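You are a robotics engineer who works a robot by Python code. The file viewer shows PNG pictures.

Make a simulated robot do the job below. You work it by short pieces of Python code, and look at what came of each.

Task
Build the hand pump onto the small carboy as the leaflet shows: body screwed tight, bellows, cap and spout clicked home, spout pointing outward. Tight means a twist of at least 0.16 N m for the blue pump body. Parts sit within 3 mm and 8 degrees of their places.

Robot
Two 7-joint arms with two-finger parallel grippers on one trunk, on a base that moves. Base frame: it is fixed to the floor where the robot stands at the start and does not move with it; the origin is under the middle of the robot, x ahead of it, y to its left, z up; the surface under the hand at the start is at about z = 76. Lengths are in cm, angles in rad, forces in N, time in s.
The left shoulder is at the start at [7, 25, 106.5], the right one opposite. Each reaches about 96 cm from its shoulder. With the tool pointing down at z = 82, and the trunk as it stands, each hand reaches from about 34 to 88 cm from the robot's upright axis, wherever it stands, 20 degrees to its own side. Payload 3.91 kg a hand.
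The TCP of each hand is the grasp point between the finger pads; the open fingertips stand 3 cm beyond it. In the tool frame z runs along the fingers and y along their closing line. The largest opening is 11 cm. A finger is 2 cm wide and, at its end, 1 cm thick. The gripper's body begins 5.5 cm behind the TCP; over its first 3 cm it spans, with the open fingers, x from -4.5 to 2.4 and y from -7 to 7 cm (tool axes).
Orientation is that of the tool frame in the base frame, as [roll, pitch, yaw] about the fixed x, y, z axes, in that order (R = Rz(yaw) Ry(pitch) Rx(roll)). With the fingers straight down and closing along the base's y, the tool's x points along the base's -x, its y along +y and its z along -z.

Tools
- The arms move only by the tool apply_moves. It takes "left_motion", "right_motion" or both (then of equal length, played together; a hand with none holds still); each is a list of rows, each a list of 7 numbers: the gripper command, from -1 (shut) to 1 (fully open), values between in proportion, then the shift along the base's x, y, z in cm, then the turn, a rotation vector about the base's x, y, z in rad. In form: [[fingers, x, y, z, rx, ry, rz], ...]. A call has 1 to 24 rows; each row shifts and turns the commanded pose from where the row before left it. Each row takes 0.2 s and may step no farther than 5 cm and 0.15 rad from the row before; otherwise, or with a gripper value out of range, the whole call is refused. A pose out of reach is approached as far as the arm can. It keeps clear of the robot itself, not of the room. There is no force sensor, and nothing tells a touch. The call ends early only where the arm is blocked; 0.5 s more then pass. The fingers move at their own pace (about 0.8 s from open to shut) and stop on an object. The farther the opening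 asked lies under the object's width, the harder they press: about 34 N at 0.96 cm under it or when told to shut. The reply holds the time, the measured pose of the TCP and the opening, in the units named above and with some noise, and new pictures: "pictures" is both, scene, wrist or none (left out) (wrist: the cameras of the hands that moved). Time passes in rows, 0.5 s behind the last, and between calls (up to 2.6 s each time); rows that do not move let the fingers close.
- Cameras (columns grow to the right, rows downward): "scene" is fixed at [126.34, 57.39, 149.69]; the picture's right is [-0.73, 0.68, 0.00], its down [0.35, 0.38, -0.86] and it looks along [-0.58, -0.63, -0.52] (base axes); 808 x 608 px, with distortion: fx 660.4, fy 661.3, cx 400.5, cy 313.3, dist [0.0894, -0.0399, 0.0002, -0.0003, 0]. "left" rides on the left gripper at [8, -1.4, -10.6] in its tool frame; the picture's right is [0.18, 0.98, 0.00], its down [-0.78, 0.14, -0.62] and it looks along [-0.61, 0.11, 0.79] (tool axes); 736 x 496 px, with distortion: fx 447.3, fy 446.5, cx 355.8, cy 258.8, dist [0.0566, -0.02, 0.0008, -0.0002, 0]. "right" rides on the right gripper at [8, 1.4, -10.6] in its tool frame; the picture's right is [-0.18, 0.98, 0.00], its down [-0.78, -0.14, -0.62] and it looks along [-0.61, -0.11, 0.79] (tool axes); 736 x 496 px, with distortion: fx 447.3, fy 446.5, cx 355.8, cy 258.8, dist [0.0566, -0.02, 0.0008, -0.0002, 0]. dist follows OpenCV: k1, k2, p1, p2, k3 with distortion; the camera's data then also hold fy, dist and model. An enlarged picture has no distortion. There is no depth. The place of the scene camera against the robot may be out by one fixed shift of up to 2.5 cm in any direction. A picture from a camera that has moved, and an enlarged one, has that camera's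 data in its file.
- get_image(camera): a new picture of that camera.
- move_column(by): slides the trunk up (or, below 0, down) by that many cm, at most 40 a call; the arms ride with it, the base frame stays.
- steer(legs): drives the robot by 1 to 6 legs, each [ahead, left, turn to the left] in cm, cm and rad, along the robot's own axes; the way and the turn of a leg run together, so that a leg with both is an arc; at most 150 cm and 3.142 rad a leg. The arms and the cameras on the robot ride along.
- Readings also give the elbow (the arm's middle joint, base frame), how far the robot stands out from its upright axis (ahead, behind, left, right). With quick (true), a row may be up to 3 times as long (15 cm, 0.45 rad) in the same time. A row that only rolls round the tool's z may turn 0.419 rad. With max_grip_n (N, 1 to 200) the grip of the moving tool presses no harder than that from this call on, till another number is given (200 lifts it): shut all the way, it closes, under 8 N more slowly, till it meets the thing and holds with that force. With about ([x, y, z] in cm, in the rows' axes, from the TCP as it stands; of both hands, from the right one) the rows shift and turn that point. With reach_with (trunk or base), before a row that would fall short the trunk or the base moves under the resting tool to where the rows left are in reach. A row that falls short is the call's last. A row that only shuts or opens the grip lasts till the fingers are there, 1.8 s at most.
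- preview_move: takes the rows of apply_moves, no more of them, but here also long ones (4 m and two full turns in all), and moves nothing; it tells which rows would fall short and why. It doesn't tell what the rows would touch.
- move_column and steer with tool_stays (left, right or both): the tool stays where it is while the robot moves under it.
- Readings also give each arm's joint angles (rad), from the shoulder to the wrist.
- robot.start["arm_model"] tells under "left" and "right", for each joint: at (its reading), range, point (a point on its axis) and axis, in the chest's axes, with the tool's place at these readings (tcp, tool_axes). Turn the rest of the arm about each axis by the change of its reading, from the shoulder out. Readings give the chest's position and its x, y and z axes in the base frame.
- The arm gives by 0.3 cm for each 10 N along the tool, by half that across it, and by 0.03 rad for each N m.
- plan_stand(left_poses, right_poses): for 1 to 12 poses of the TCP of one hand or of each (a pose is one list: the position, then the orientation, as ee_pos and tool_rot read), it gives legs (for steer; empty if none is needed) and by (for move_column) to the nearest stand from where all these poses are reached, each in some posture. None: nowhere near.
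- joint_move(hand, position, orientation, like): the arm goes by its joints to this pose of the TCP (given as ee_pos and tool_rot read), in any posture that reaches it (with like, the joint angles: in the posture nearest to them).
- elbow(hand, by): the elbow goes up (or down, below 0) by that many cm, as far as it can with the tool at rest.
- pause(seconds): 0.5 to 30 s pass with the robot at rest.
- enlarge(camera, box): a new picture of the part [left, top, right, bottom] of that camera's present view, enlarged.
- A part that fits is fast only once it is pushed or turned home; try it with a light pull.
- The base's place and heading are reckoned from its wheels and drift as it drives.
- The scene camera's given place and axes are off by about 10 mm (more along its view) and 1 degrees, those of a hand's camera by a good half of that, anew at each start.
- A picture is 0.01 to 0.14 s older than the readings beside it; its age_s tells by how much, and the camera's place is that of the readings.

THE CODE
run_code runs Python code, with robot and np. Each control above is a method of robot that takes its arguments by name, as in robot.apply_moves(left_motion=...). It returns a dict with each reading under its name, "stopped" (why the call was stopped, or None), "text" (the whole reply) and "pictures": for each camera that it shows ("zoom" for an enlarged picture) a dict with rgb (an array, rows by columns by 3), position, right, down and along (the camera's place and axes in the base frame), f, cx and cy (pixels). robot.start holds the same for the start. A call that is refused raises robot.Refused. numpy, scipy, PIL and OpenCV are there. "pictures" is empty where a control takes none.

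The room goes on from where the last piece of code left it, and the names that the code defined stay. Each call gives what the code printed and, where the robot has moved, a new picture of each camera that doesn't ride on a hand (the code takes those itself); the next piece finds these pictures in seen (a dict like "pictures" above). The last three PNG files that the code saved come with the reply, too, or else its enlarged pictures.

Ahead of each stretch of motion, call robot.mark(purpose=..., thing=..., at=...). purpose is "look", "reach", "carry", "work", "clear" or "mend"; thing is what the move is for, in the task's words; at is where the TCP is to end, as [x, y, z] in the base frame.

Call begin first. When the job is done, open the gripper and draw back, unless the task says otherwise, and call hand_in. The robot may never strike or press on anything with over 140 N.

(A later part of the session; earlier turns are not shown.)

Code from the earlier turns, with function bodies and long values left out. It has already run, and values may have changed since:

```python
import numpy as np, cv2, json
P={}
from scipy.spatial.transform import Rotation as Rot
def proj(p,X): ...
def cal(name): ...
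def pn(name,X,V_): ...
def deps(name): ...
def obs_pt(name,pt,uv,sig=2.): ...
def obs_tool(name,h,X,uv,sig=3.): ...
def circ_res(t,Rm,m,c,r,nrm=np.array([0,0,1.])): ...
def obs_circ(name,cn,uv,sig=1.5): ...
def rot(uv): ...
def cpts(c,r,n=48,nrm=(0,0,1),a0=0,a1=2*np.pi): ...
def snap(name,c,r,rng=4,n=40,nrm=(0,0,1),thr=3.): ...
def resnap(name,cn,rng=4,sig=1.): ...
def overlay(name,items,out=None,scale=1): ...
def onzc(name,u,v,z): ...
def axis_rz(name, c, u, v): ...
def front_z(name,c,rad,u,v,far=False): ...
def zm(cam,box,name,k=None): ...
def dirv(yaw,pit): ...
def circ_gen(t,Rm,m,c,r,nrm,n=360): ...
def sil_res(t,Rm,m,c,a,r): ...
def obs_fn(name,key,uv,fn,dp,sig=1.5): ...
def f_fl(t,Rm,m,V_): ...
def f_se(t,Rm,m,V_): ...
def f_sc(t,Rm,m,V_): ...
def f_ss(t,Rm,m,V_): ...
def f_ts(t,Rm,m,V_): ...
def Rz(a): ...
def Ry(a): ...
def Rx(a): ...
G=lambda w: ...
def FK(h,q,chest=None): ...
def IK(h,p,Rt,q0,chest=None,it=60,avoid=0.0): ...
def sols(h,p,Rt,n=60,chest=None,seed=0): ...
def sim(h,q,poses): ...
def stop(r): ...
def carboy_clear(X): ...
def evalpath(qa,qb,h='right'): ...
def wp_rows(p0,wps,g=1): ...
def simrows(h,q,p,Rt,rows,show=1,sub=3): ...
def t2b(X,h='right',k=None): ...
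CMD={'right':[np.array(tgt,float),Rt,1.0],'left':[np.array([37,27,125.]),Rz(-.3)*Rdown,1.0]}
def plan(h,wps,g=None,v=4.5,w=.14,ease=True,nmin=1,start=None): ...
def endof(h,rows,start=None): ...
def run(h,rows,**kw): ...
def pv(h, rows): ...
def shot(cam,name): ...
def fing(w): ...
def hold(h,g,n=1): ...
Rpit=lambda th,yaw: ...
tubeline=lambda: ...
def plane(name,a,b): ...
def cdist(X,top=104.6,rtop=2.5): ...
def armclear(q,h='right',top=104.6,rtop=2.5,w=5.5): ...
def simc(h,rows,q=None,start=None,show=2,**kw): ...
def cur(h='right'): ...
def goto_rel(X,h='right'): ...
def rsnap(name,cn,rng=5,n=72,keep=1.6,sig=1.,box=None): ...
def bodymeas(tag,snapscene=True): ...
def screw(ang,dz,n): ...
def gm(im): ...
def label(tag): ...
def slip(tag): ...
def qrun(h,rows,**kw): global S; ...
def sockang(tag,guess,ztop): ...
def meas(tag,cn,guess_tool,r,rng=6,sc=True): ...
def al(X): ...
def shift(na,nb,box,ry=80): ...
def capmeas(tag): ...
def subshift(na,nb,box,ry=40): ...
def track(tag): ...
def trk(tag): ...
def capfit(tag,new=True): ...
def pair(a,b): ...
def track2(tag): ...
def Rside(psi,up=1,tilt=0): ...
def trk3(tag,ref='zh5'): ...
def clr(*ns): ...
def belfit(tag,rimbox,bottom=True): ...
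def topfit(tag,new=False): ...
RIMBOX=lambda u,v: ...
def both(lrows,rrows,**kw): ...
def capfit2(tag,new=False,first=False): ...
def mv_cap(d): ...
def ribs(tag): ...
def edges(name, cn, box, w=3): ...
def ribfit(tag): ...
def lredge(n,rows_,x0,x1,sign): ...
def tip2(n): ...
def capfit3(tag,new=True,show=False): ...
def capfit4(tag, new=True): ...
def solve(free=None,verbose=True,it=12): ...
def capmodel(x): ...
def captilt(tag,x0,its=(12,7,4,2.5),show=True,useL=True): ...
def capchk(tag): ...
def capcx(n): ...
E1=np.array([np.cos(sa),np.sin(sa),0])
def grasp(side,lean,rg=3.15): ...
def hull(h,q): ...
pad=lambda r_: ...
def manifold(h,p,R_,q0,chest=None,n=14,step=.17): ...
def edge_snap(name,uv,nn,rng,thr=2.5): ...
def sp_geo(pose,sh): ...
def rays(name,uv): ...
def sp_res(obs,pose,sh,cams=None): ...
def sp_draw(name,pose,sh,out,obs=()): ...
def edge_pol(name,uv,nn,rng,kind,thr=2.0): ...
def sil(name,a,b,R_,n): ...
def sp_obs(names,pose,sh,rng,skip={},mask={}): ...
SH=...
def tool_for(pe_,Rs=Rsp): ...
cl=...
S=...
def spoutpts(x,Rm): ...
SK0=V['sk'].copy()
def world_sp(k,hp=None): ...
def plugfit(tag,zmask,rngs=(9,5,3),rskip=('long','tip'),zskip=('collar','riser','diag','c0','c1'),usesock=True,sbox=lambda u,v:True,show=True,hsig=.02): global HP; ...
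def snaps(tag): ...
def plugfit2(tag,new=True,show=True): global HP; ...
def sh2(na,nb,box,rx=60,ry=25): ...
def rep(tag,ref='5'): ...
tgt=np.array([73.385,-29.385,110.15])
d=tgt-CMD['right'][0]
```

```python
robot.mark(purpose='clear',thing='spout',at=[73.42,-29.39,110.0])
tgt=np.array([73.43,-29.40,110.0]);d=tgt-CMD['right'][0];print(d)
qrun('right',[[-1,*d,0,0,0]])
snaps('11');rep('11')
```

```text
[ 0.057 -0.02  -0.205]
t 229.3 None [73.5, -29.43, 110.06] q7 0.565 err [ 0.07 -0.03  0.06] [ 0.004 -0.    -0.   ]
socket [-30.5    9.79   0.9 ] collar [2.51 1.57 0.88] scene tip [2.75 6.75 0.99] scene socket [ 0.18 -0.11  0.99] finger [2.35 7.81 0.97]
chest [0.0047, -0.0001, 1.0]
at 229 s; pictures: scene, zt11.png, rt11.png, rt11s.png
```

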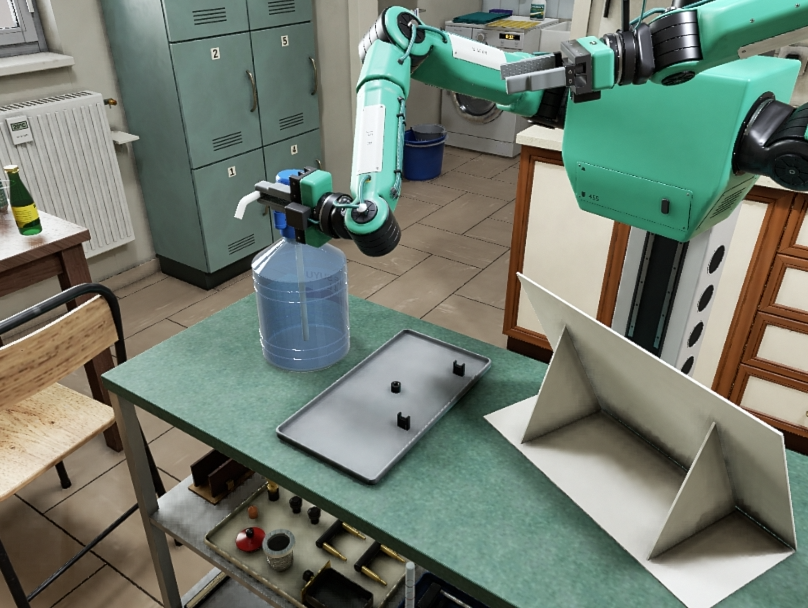

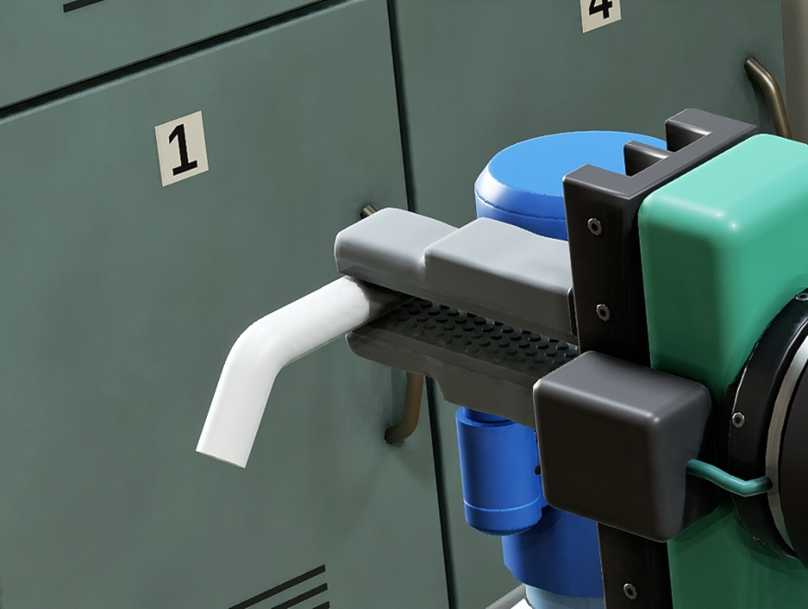

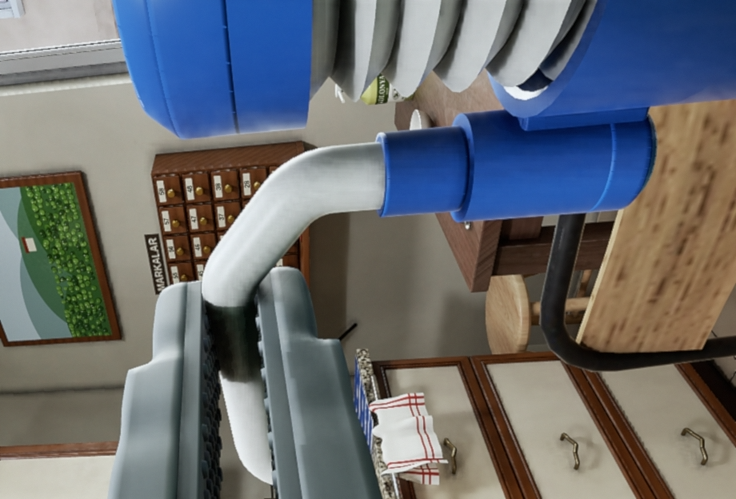

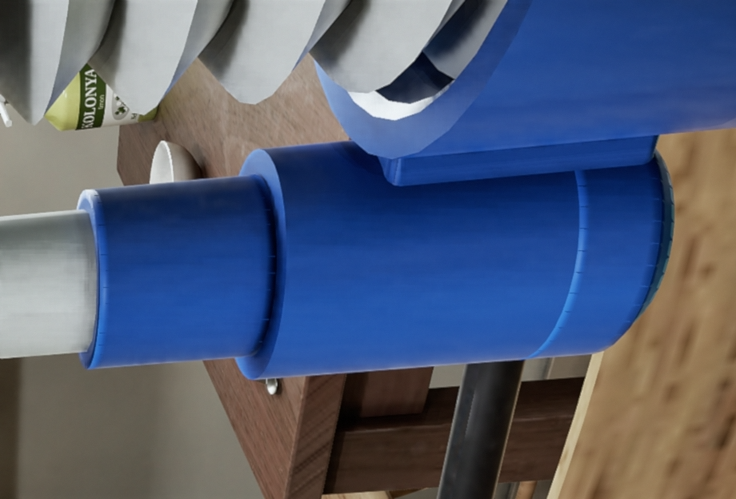

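```python
r=robot.get_image(camera='scene');print(r['text'][:900])
snaps('12');rep('12')
```

```text
taken
socket [-30.49   9.79   0.9 ] collar [2.5  1.56 0.88] scene tip [2.75 6.75 0.99] scene socket [ 0.18 -0.12  0.99] finger [2.35 7.81 0.97]
chest [0.0047, -0.0001, 1.0]
at 229 s; pictures: zt12.png, rt12.png, rt12s.png
```

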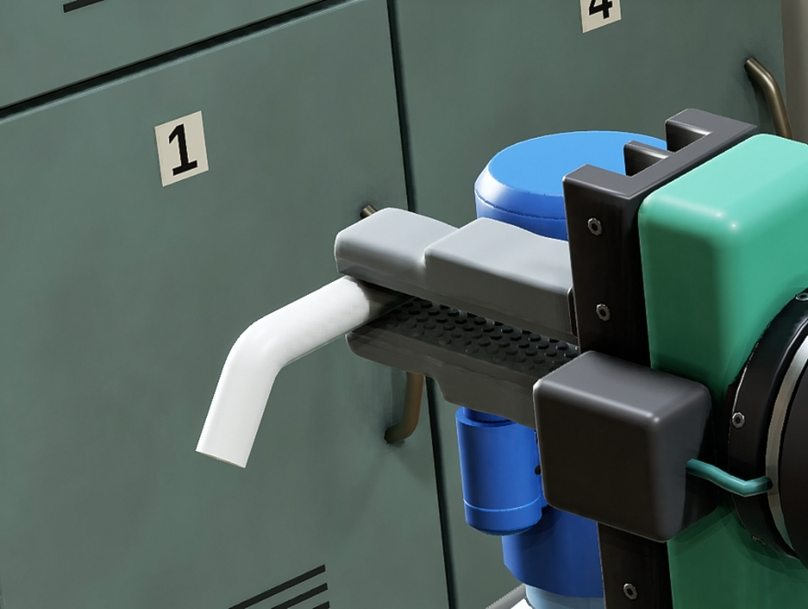

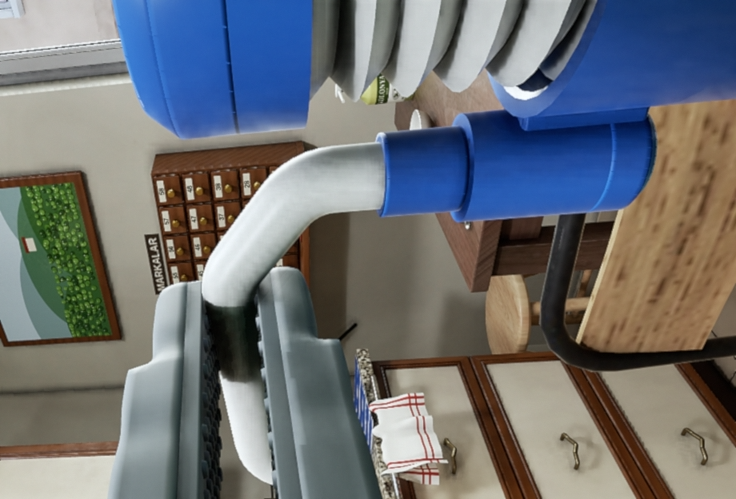

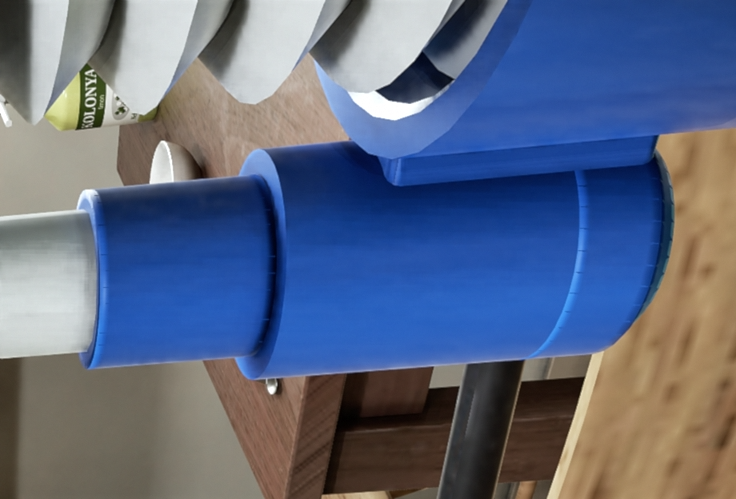

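```python
qrun('right',[[-1,0.025,-0.012,-0.12,0,0,0],[-1,0.01,-0.005,-0.05,0,0,0]])
snaps('13');rep('13')
```

```text
t 229.9 None [73.52, -29.43, 110.04] q7 0.562 err [ 0.055 -0.013  0.21 ] [ 0.     0.002 -0.001]
socket [-30.49   9.95   0.9 ] collar [2.42 1.85 0.89] scene tip [2.97 7.24 0.99] scene socket [ 0.22 -0.01  0.99] finger [2.41 8.27 0.96]
chest [0.0042, 0.0, 1.0]
at 230 s; pictures: scene, zt13.png, rt13.png, rt13s.png
```

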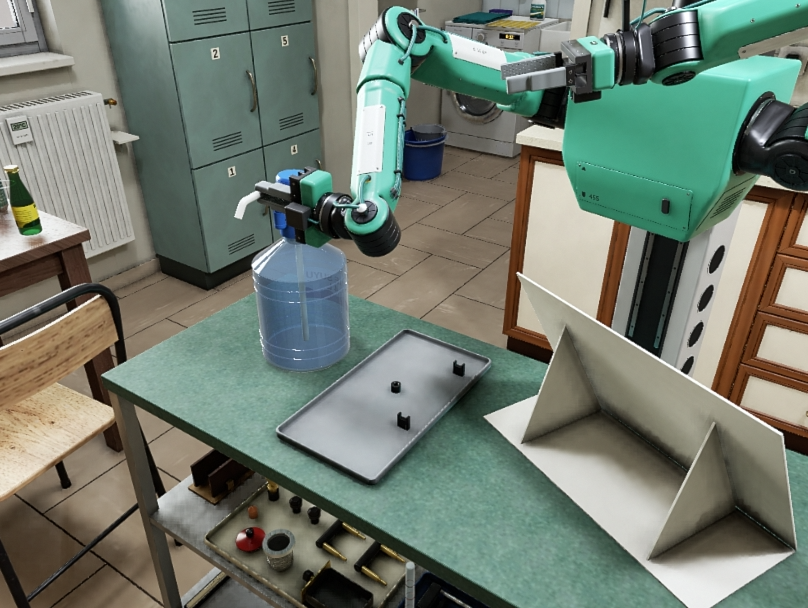

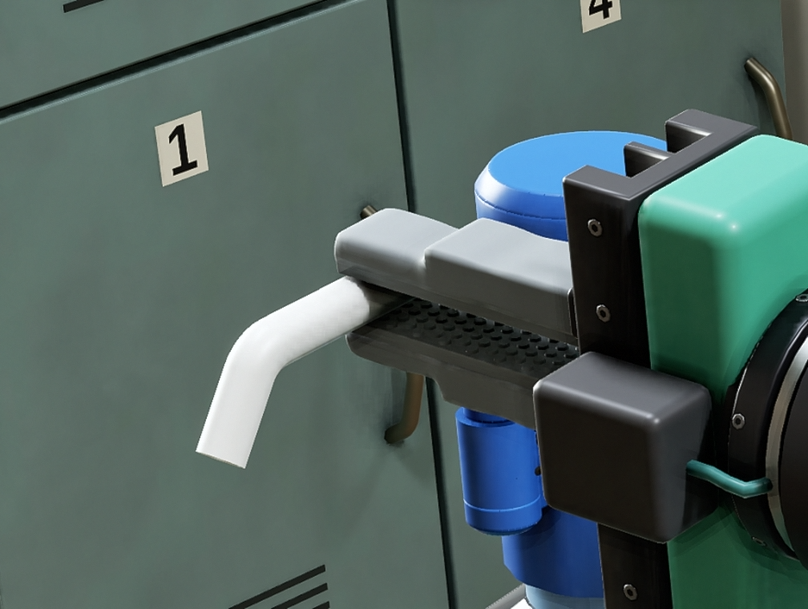

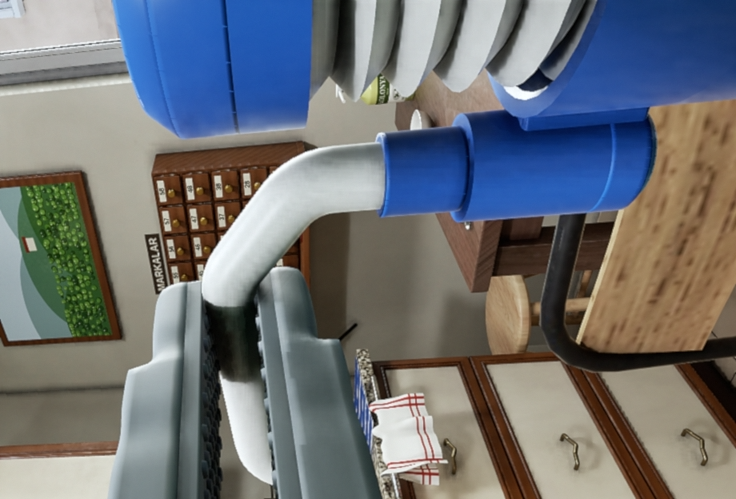

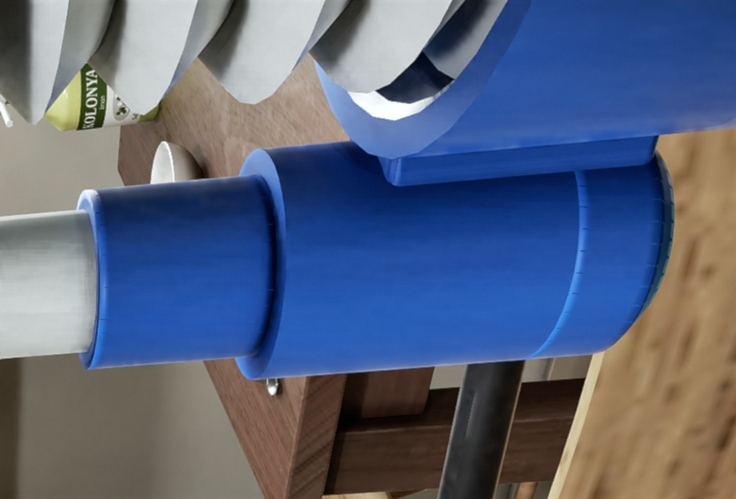

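```python
qrun('right',[[G(3.4),0,0,0,0,0,0]])
snaps('14');rep('14');print(S['right_finger_gap'],S['right_joint angles'])
```

```text
t 230.7 None [73.43, -29.33, 109.91] q7 0.562 err [-0.035  0.087  0.08 ] [ 0.     0.002 -0.001]
socket [-47.12   2.43   0.86] collar [-10.88  -6.09   0.9 ] scene tip [2.16 7.5  0.99] scene socket [-0.01  0.07  0.95] finger [-4.08 11.07  0.21]
chest [0.0039, 0.0002, 1.0]
3.39 [1.93, 0.206, -2.417, 1.335, 0.883, -2.016, 0.562]
at 231 s; pictures: scene, zt14.png, rt14.png, rt14s.png
```

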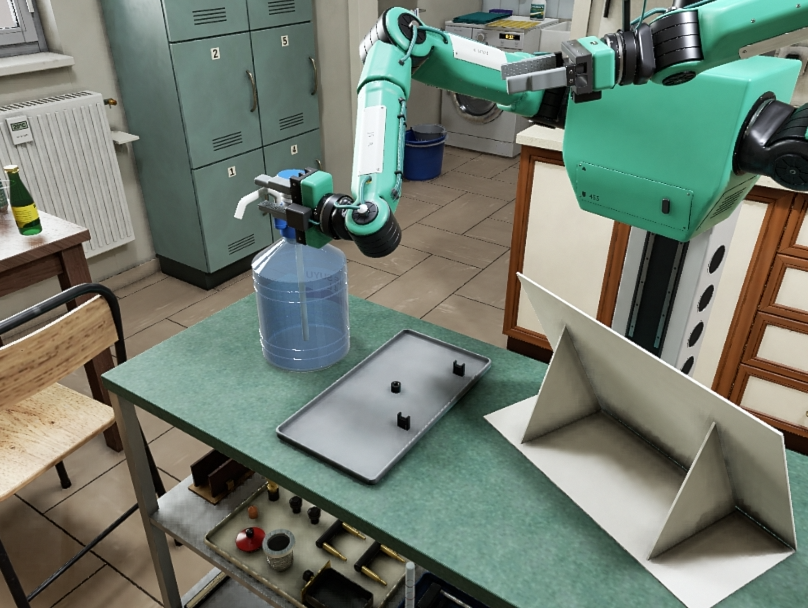

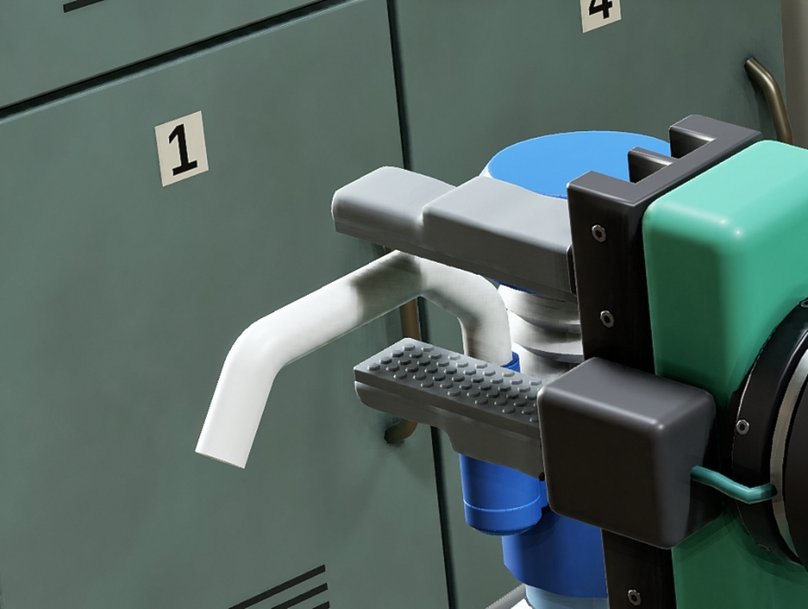

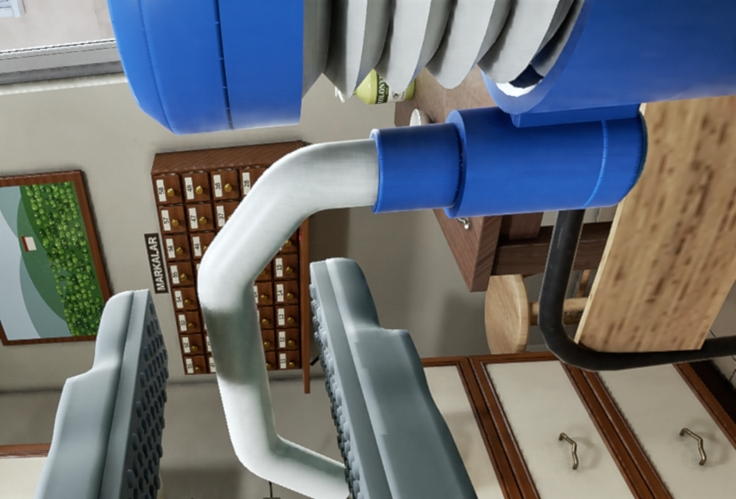

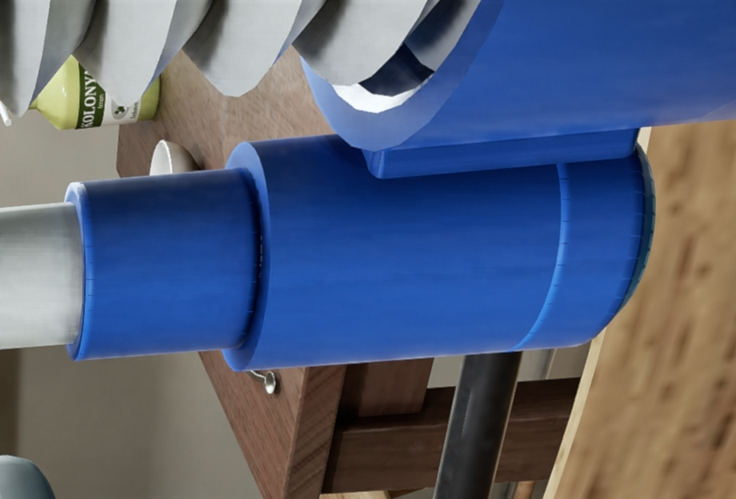

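```python
p0,R0,_=CMD['right'];tz=R0.as_matrix()[:,2];tzh=np.array([tz[0],tz[1],0]);tzh/=np.linalg.norm(tzh)
Rz=lambda a:Rot.from_rotvec([0,0,a])
wps=[(p0-2.2*tzh,Rz(0.04)*R0),(p0-4.5*tzh+np.array([-0.2,0,0]),Rz(0.10)*R0),(np.array([69.0,-19.5,110.8]),Rz(0.30)*R0),(np.array([63.5,-15.0,111.5]),Rz(0.55)*R0)]
rows=plan('right',wps,g=G(3.4),v=2.6,w=0.08)
for i,r_ in enumerate(rows):
    r_[0]=G(3.4) if i<3 else G(min(8,3.4+1.2*(i-2)))
print(np.round(rows,3))
pv('right',rows)
AX=np.array([67.08,-33.42]);p=p0.copy();Rr=R0
for r_ in rows:
    p=p+np.array(r_[1:4]);Rr=Rot.from_rotvec(r_[4:7])*Rr;M=Rr.as_matrix()
    pts={'tip_in':[1,0,3],'tip_out':[-1,0,3],'body':[2.4,0,-5.5],'cam':[10,0,-9]}
    print(np.round(p,1),{k:(round(float(np.linalg.norm((p+M@v)[:2]-AX)),1),round(float(np.cross(np.r_[E1[:2],0],np.r_[(p+M@v)[:2]-AX,0])[2]),1)) for k,v in pts.items()})
```

```text
[[-0.382 -0.365  1.398  0.     0.     0.     0.026]
 [-0.382 -0.761  2.285  0.    -0.    -0.     0.056]
 [-0.382 -0.958  2.199  0.126 -0.     0.     0.07 ]
 [-0.164 -1.086  2.107  0.425 -0.    -0.     0.072]
 [ 0.055 -1.258  1.881  0.412  0.     0.     0.074]
 [ 0.273 -1.421  1.572  0.255  0.     0.     0.074]
 [ 0.455 -1.6    1.402  0.222 -0.    -0.     0.074]
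 [ 0.455 -1.766  1.176  0.176 -0.    -0.     0.074]
 [ 0.455 -0.75   0.395  0.054  0.     0.     0.03 ]]
every row is in reach
[ 73.1 -28.  109.8] {'tip_in': (6.3, 0.9), 'tip_out': (8.3, 1.0), 'body': (10.2, 9.2), 'cam': (12.7, 12.2)}
[ 72.3 -25.7 109.8] {'tip_in': (7.0, 3.2), 'tip_out': (8.9, 3.5), 'body': (12.1, 11.5), 'cam': (14.6, 14.0)}
[ 71.4 -23.5 110. ] {'tip_in': (8.2, 5.5), 'tip_out': (9.9, 5.9), 'body': (13.9, 13.6), 'cam': (16.4, 15.6)}
[ 70.3 -21.4 110.4] {'tip_in': (9.6, 7.8), 'tip_out': (11.3, 8.3), 'body': (15.8, 15.6), 'cam': (18.1, 17.1)}
[ 69.  -19.5 110.8] {'tip_in': (11.2, 9.9), 'tip_out': (12.7, 10.6), 'body': (17.5, 17.5), 'cam': (19.7, 18.3)}
[ 67.6 -18.  111. ] {'tip_in': (12.5, 11.8), 'tip_out': (14.0, 12.6), 'body': (19.0, 19.0), 'cam': (21.1, 19.2)}
[ 66.  -16.6 111.3] {'tip_in': (13.9, 13.5), 'tip_out': (15.3, 14.5), 'body': (20.5, 20.4), 'cam': (22.5, 20.0)}
[ 64.2 -15.4 111.4] {'tip_in': (15.3, 15.1), 'tip_out': (16.6, 16.2), 'body': (21.9, 21.6), 'cam': (23.8, 20.5)}
[ 63.5 -15.  111.5] {'tip_in': (15.8, 15.7), 'tip_out': (17.1, 16.8), 'body': (22.4, 22.0), 'cam': (24.3, 20.7)}
at 231 s; pictures: scene
```

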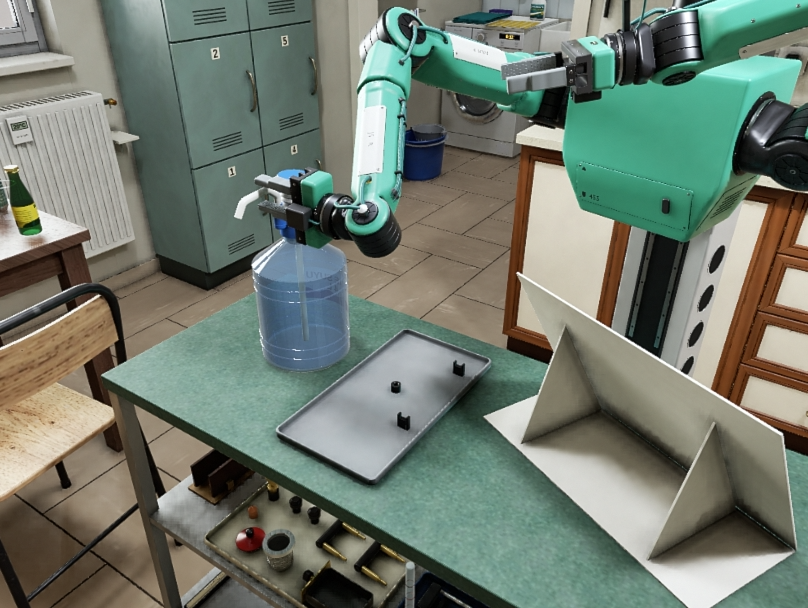

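```python
sc=seen['scene'];C=np.array(sc['position'])
def ray(u,v):
    d=np.array(sc['along'])+np.array(sc['right'])*(u-sc['cx'])/sc['f']+np.array(sc['down'])*(v-sc['cy'])/sc['f'];return d
def onz(u,v,z):
    d=ray(u,v);return C+d*(z-C[2])/d[2]
for uv in [(484,416),(524,442),(603,410),(650,558),(795,548)]: print(uv,np.round(onz(*uv,76),1))
for z in (90,95,100,105): print(z,np.round(onz(520,274,z),1),np.round(onz(781,435,z),1))
```

```text
(484, 416) [55.8  2.8 76. ]
(524, 442) [56.  11.5 76. ]
(603, 410) [39.5 15.8 76. ]
(650, 558) [61.8 37.2 76. ]
(795, 548) [45.9 49.8 76. ]
90 [ 31.8 -10.   90. ] [43.1 42.9 90. ]
95 [39.7 -4.4 95. ] [50.1 44.1 95. ]
100 [ 47.7   1.3 100. ] [ 57.   45.3 100. ]
105 [ 55.6   6.9 105. ] [ 64.   46.5 105. ]
at 231 s; pictures: none, as the robot has not moved
```

```python
tx=R0.as_matrix()[:,0];side=np.cross([0,0,1],tzh)   # turning about it dips the fingers
Rp=lambda a:Rot.from_rotvec(side*a)
wps=[(p0-2.2*tzh,Rz(0.04)*R0),(p0-4.5*tzh+np.array([-0.2,0,0.1]),Rz(0.10)*Rp(0.02)*R0),(np.array([69.3,-20.0,111.3]),Rz(0.28)*Rp(0.08)*R0),(np.array([65.0,-16.0,112.5]),Rz(0.46)*Rp(0.14)*R0)]
rows=plan('right',wps,g=G(3.4),v=2.6,w=0.08)
for i,r_ in enumerate(rows):
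    r_[0]=G(3.4) if i<3 else G(min(8,3.4+1.2*(i-2)))
e=endof('right',rows);print(e[0],e[1].as_matrix()[:,2],e[0]-25*e[1].as_matrix()[:,2])
if pv('right',rows):
    robot.mark(purpose='clear',thing='spout',at=[65.0,-16.0,112.5])
    run('right',rows)
    zm('scene',[245,140,345,225],'zf1');zm('scene',[205,150,325,240],'ztf');zm('scene',[245,150,345,235],'zf2')
    print('bellows',tip2('zf1'),'cap',subshift('zm13','zf1',(262,290,440,392),28))
    print('tip',sh2('zt14','ztf',(180,300,300,470),20,20))
    print(S['text'])
```

```text
[ 65.  -16.  112.5] [ 0.663 -0.743 -0.091] [ 48.43    2.58  114.782]
every row is in reach
t 232.6 stopped None
left [51.16, 1.09, 129.97] [3.138, -1.399, -0.785] gap 7.62 q [2.672, 0.595, -2.232, 2.26, 0.326, -0.449, -1.014] elb [23.39, 46.18, 146.1]
right [64.91, -15.98, 112.39] [-1.664, -0.078, -2.403] gap 7.96 q [2.087, 0.194, -2.246, 1.819, 0.878, -1.97, 0.649] elb [41.9, -31.07, 134.55]
cmd [ 65.  -16.  112.5] err [-0.09  0.02 -0.11] [-0.     0.002  0.003]
bellows [ 1.33 -4.35] cap [-0.19  0.15  0.79]
tip [0.01 0.02 1.  ]
t: 232.6
left_ee_pos: [51.16, 1.09, 129.97]
left_tool_rot: [3.138, -1.399, -0.785]
left_finger_gap: 7.62
left_joint angles: [2.672, 0.595, -2.232, 2.26, 0.326, -0.449, -1.014]
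left_elbow: [23.39, 46.18, 146.1]
right_ee_pos: [64.91, -15.98, 112.39]
right_tool_rot: [-1.664, -0.078, -2.403]
right_finger_gap: 7.96
right_joint angles: [2.087, 0.194, -2.246, 1.819, 0.878, -1.97, 0.649]
right_elbow: [41.9, -31.07, 134.55]
right joints allow a turn about the tool's z of: [2.269, -3.84]
trunk travel left (down, up): [-60.0, 34.0]
robot x, y, heading: [0.18, -0.12, 0.003]
stands out: [68.2, 29.0, 54.5, 38.5]
chest position: [0.26, 0.09, 116.33]
chest axes: [[1.0, 0.0, -0.0032], [0.0, 1.0, -0.0004], [0.0032, 0.0004, 1.0]]
at 233 s; pictures: scene, zf1.png, ztf.png, zf2.png
```

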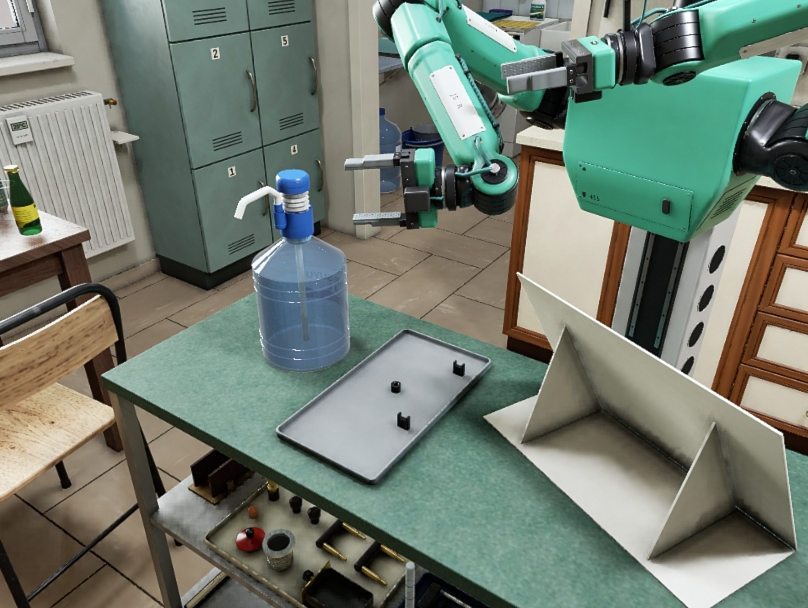

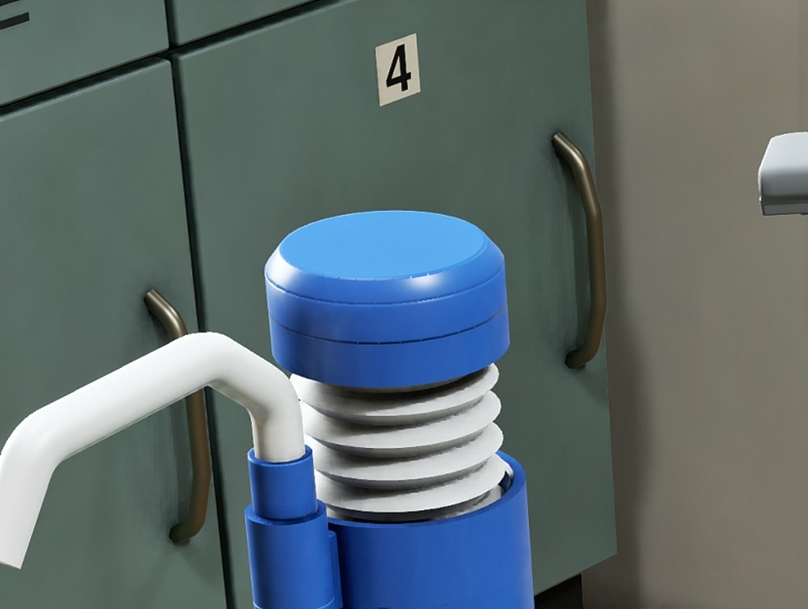

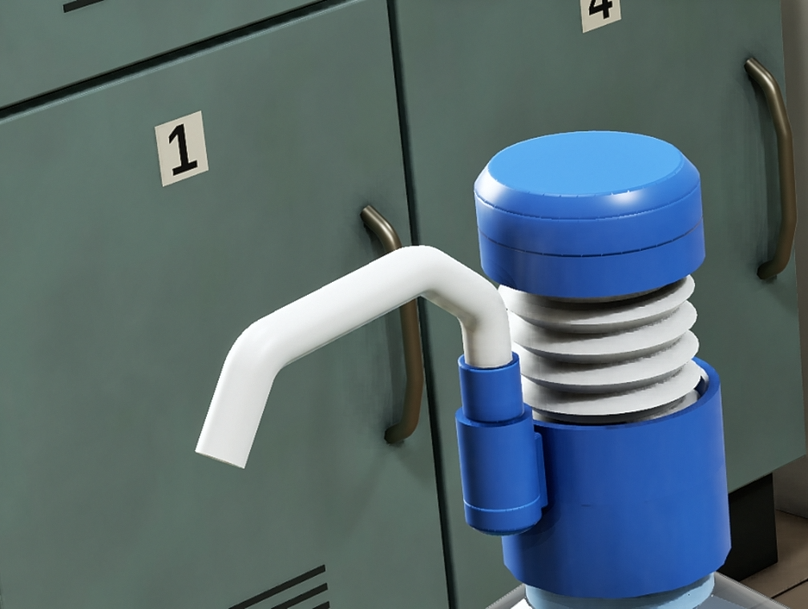

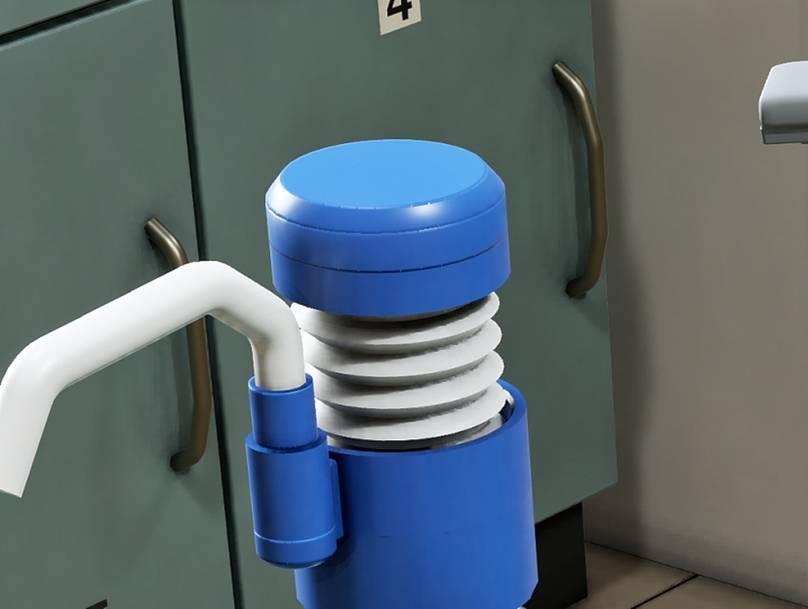

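```python
print(P['zm27']['rgb'].shape,P['zf1']['rgb'].shape,P['zm27']['cx'],P['zf1']['cx'],P['zm27']['cy'],P['zf1']['cy'])
for nm,b in [('bellows R',(440,385,515,455)),('bellows front',(335,395,480,505)),('cap',(300,200,520,350)),('body rim',(440,470,545,560)),('socket',(238,530,300,595))]:
    print(nm,sh2('zm27','zf1',b,8,8))
print('socket/body',subshift('zh1','zf2',(238,470,300,575),8))
A=P['zm27']['rgb'][190:600,220:560];B=P['zf1']['rgb'][190:600,220:560]
D=np.clip(np.abs(A.astype(int)-B.astype(int))*3,0,255).astype(np.uint8)
from PIL import Image
Image.fromarray(np.hstack([A,B,D])).save('cmpf.png')
zm('scene',[180,150,420,390],'zall')
r=robot.get_image(camera='right');Image.fromarray(r['pictures']['right']['rgb']).save('rfin.png')
```

```text
(609, 808, 3) (609, 808, 3) 1161.0 1161.0 1242.4 1242.4
bellows R [0.08 0.03 0.99]
bellows front [0.07 0.04 0.99]
cap [0.01 0.   0.99]
body rim [0.27 0.01 0.89]
socket [ 0.03 -0.15  1.  ]
socket/body [-0.07  0.03  1.  ]
at 233 s; pictures: cmpf.png, zall.png, rfin.png
```

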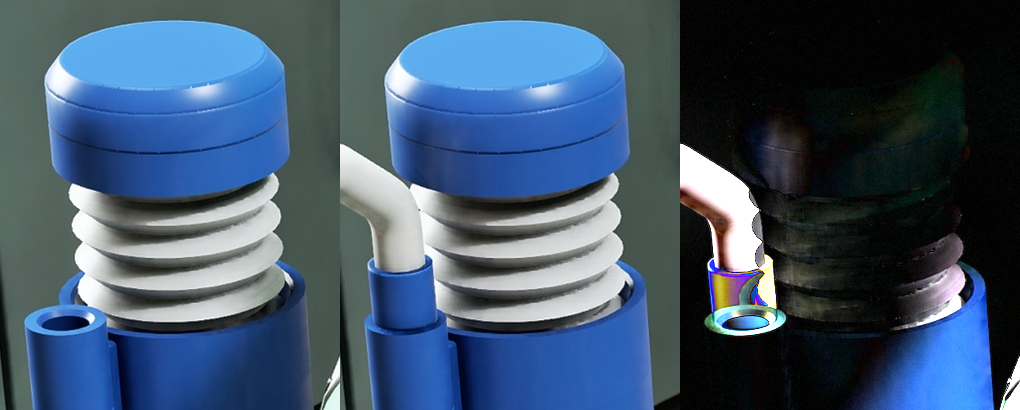

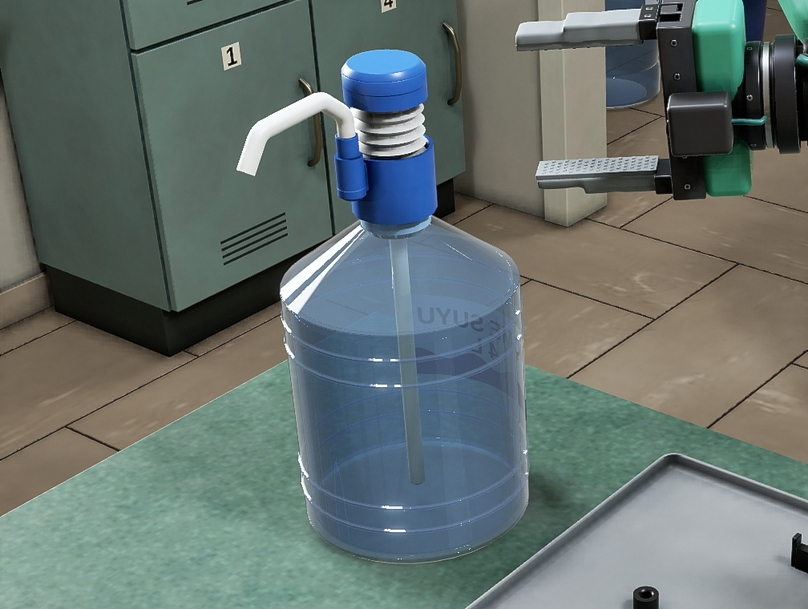

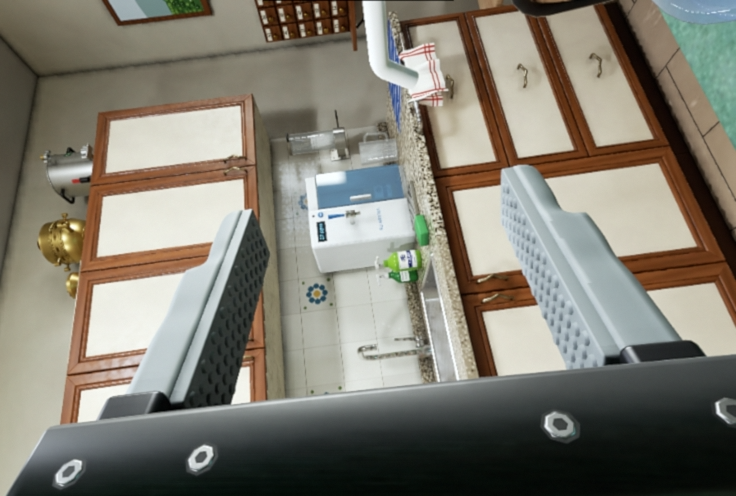

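```python
pe_=SK0-np.array([0,0,SH[10]])
def cl(yaw):
    e=np.array([np.cos(yaw),np.sin(yaw),0]);K=np.array([[0,2.25],[0,SH[0]],[SH[1],SH[2]],[SH[3],SH[4]],[SH[5],SH[6]]])
    pts=np.vstack([np.linspace(K[i],K[i+1],12) for i in range(4)])
    return pe_+pts[:,:1]*e+pts[:,1:]*np.array([0,0,1.])
for a in (4.8,12.8,20.8): print(a,np.round(proj(cal('ztf'),cl(np.radians(a))[-1]),1))
overlay('ztf',[cl(np.radians(12.8)),cl(np.radians(4.8))[-1:],cl(np.radians(20.8))[-1:]])
```

```text
Traceback (most recent call last):
  File "code200", line 2, in <module>
    pe_=SK0-np.array([0,0,SH[10]])
        ~~~^~~~~~~~~~~~~~~~~~~~~~~
ValueError: operands could not be broadcast together with shapes (4,) (3,)
at 233 s; pictures: none, as the robot has not moved
```

```python
print(SK0)
pe_=np.array([70.973,-32.535,105.797])-np.array([0,0,SH[10]])
def cl(yaw):
    e=np.array([np.cos(yaw),np.sin(yaw),0]);K=np.array([[0,2.25],[0,SH[0]],[SH[1],SH[2]],[SH[3],SH[4]],[SH[5],SH[6]]])
    pts=np.vstack([np.linspace(K[i],K[i+1],12) for i in range(4)])
    return pe_+pts[:,:1]*e+pts[:,1:]*np.array([0,0,1.])
for a in (4.8,12.8,20.8): print(a,np.round(proj(cal('ztf'),cl(np.radians(a))[-1]),1))
overlay('ztf',[cl(np.radians(12.8)),cl(np.radians(4.8))[-1:],cl(np.radians(20.8))[-1:]])
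```

```text
[ 70.973 -32.535 105.797   0.952]
4.8 [185.5 441.7]
12.8 [220.3 454.6]
20.8 [261.  465.3]
at 233 s; pictures: ztf_o.png
```

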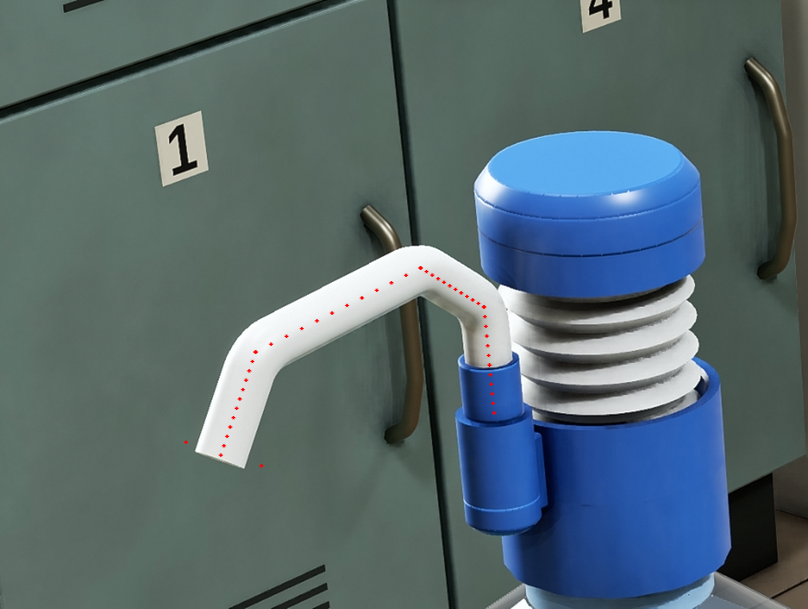

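Request:
hand_in()

```text
Handed in.
```

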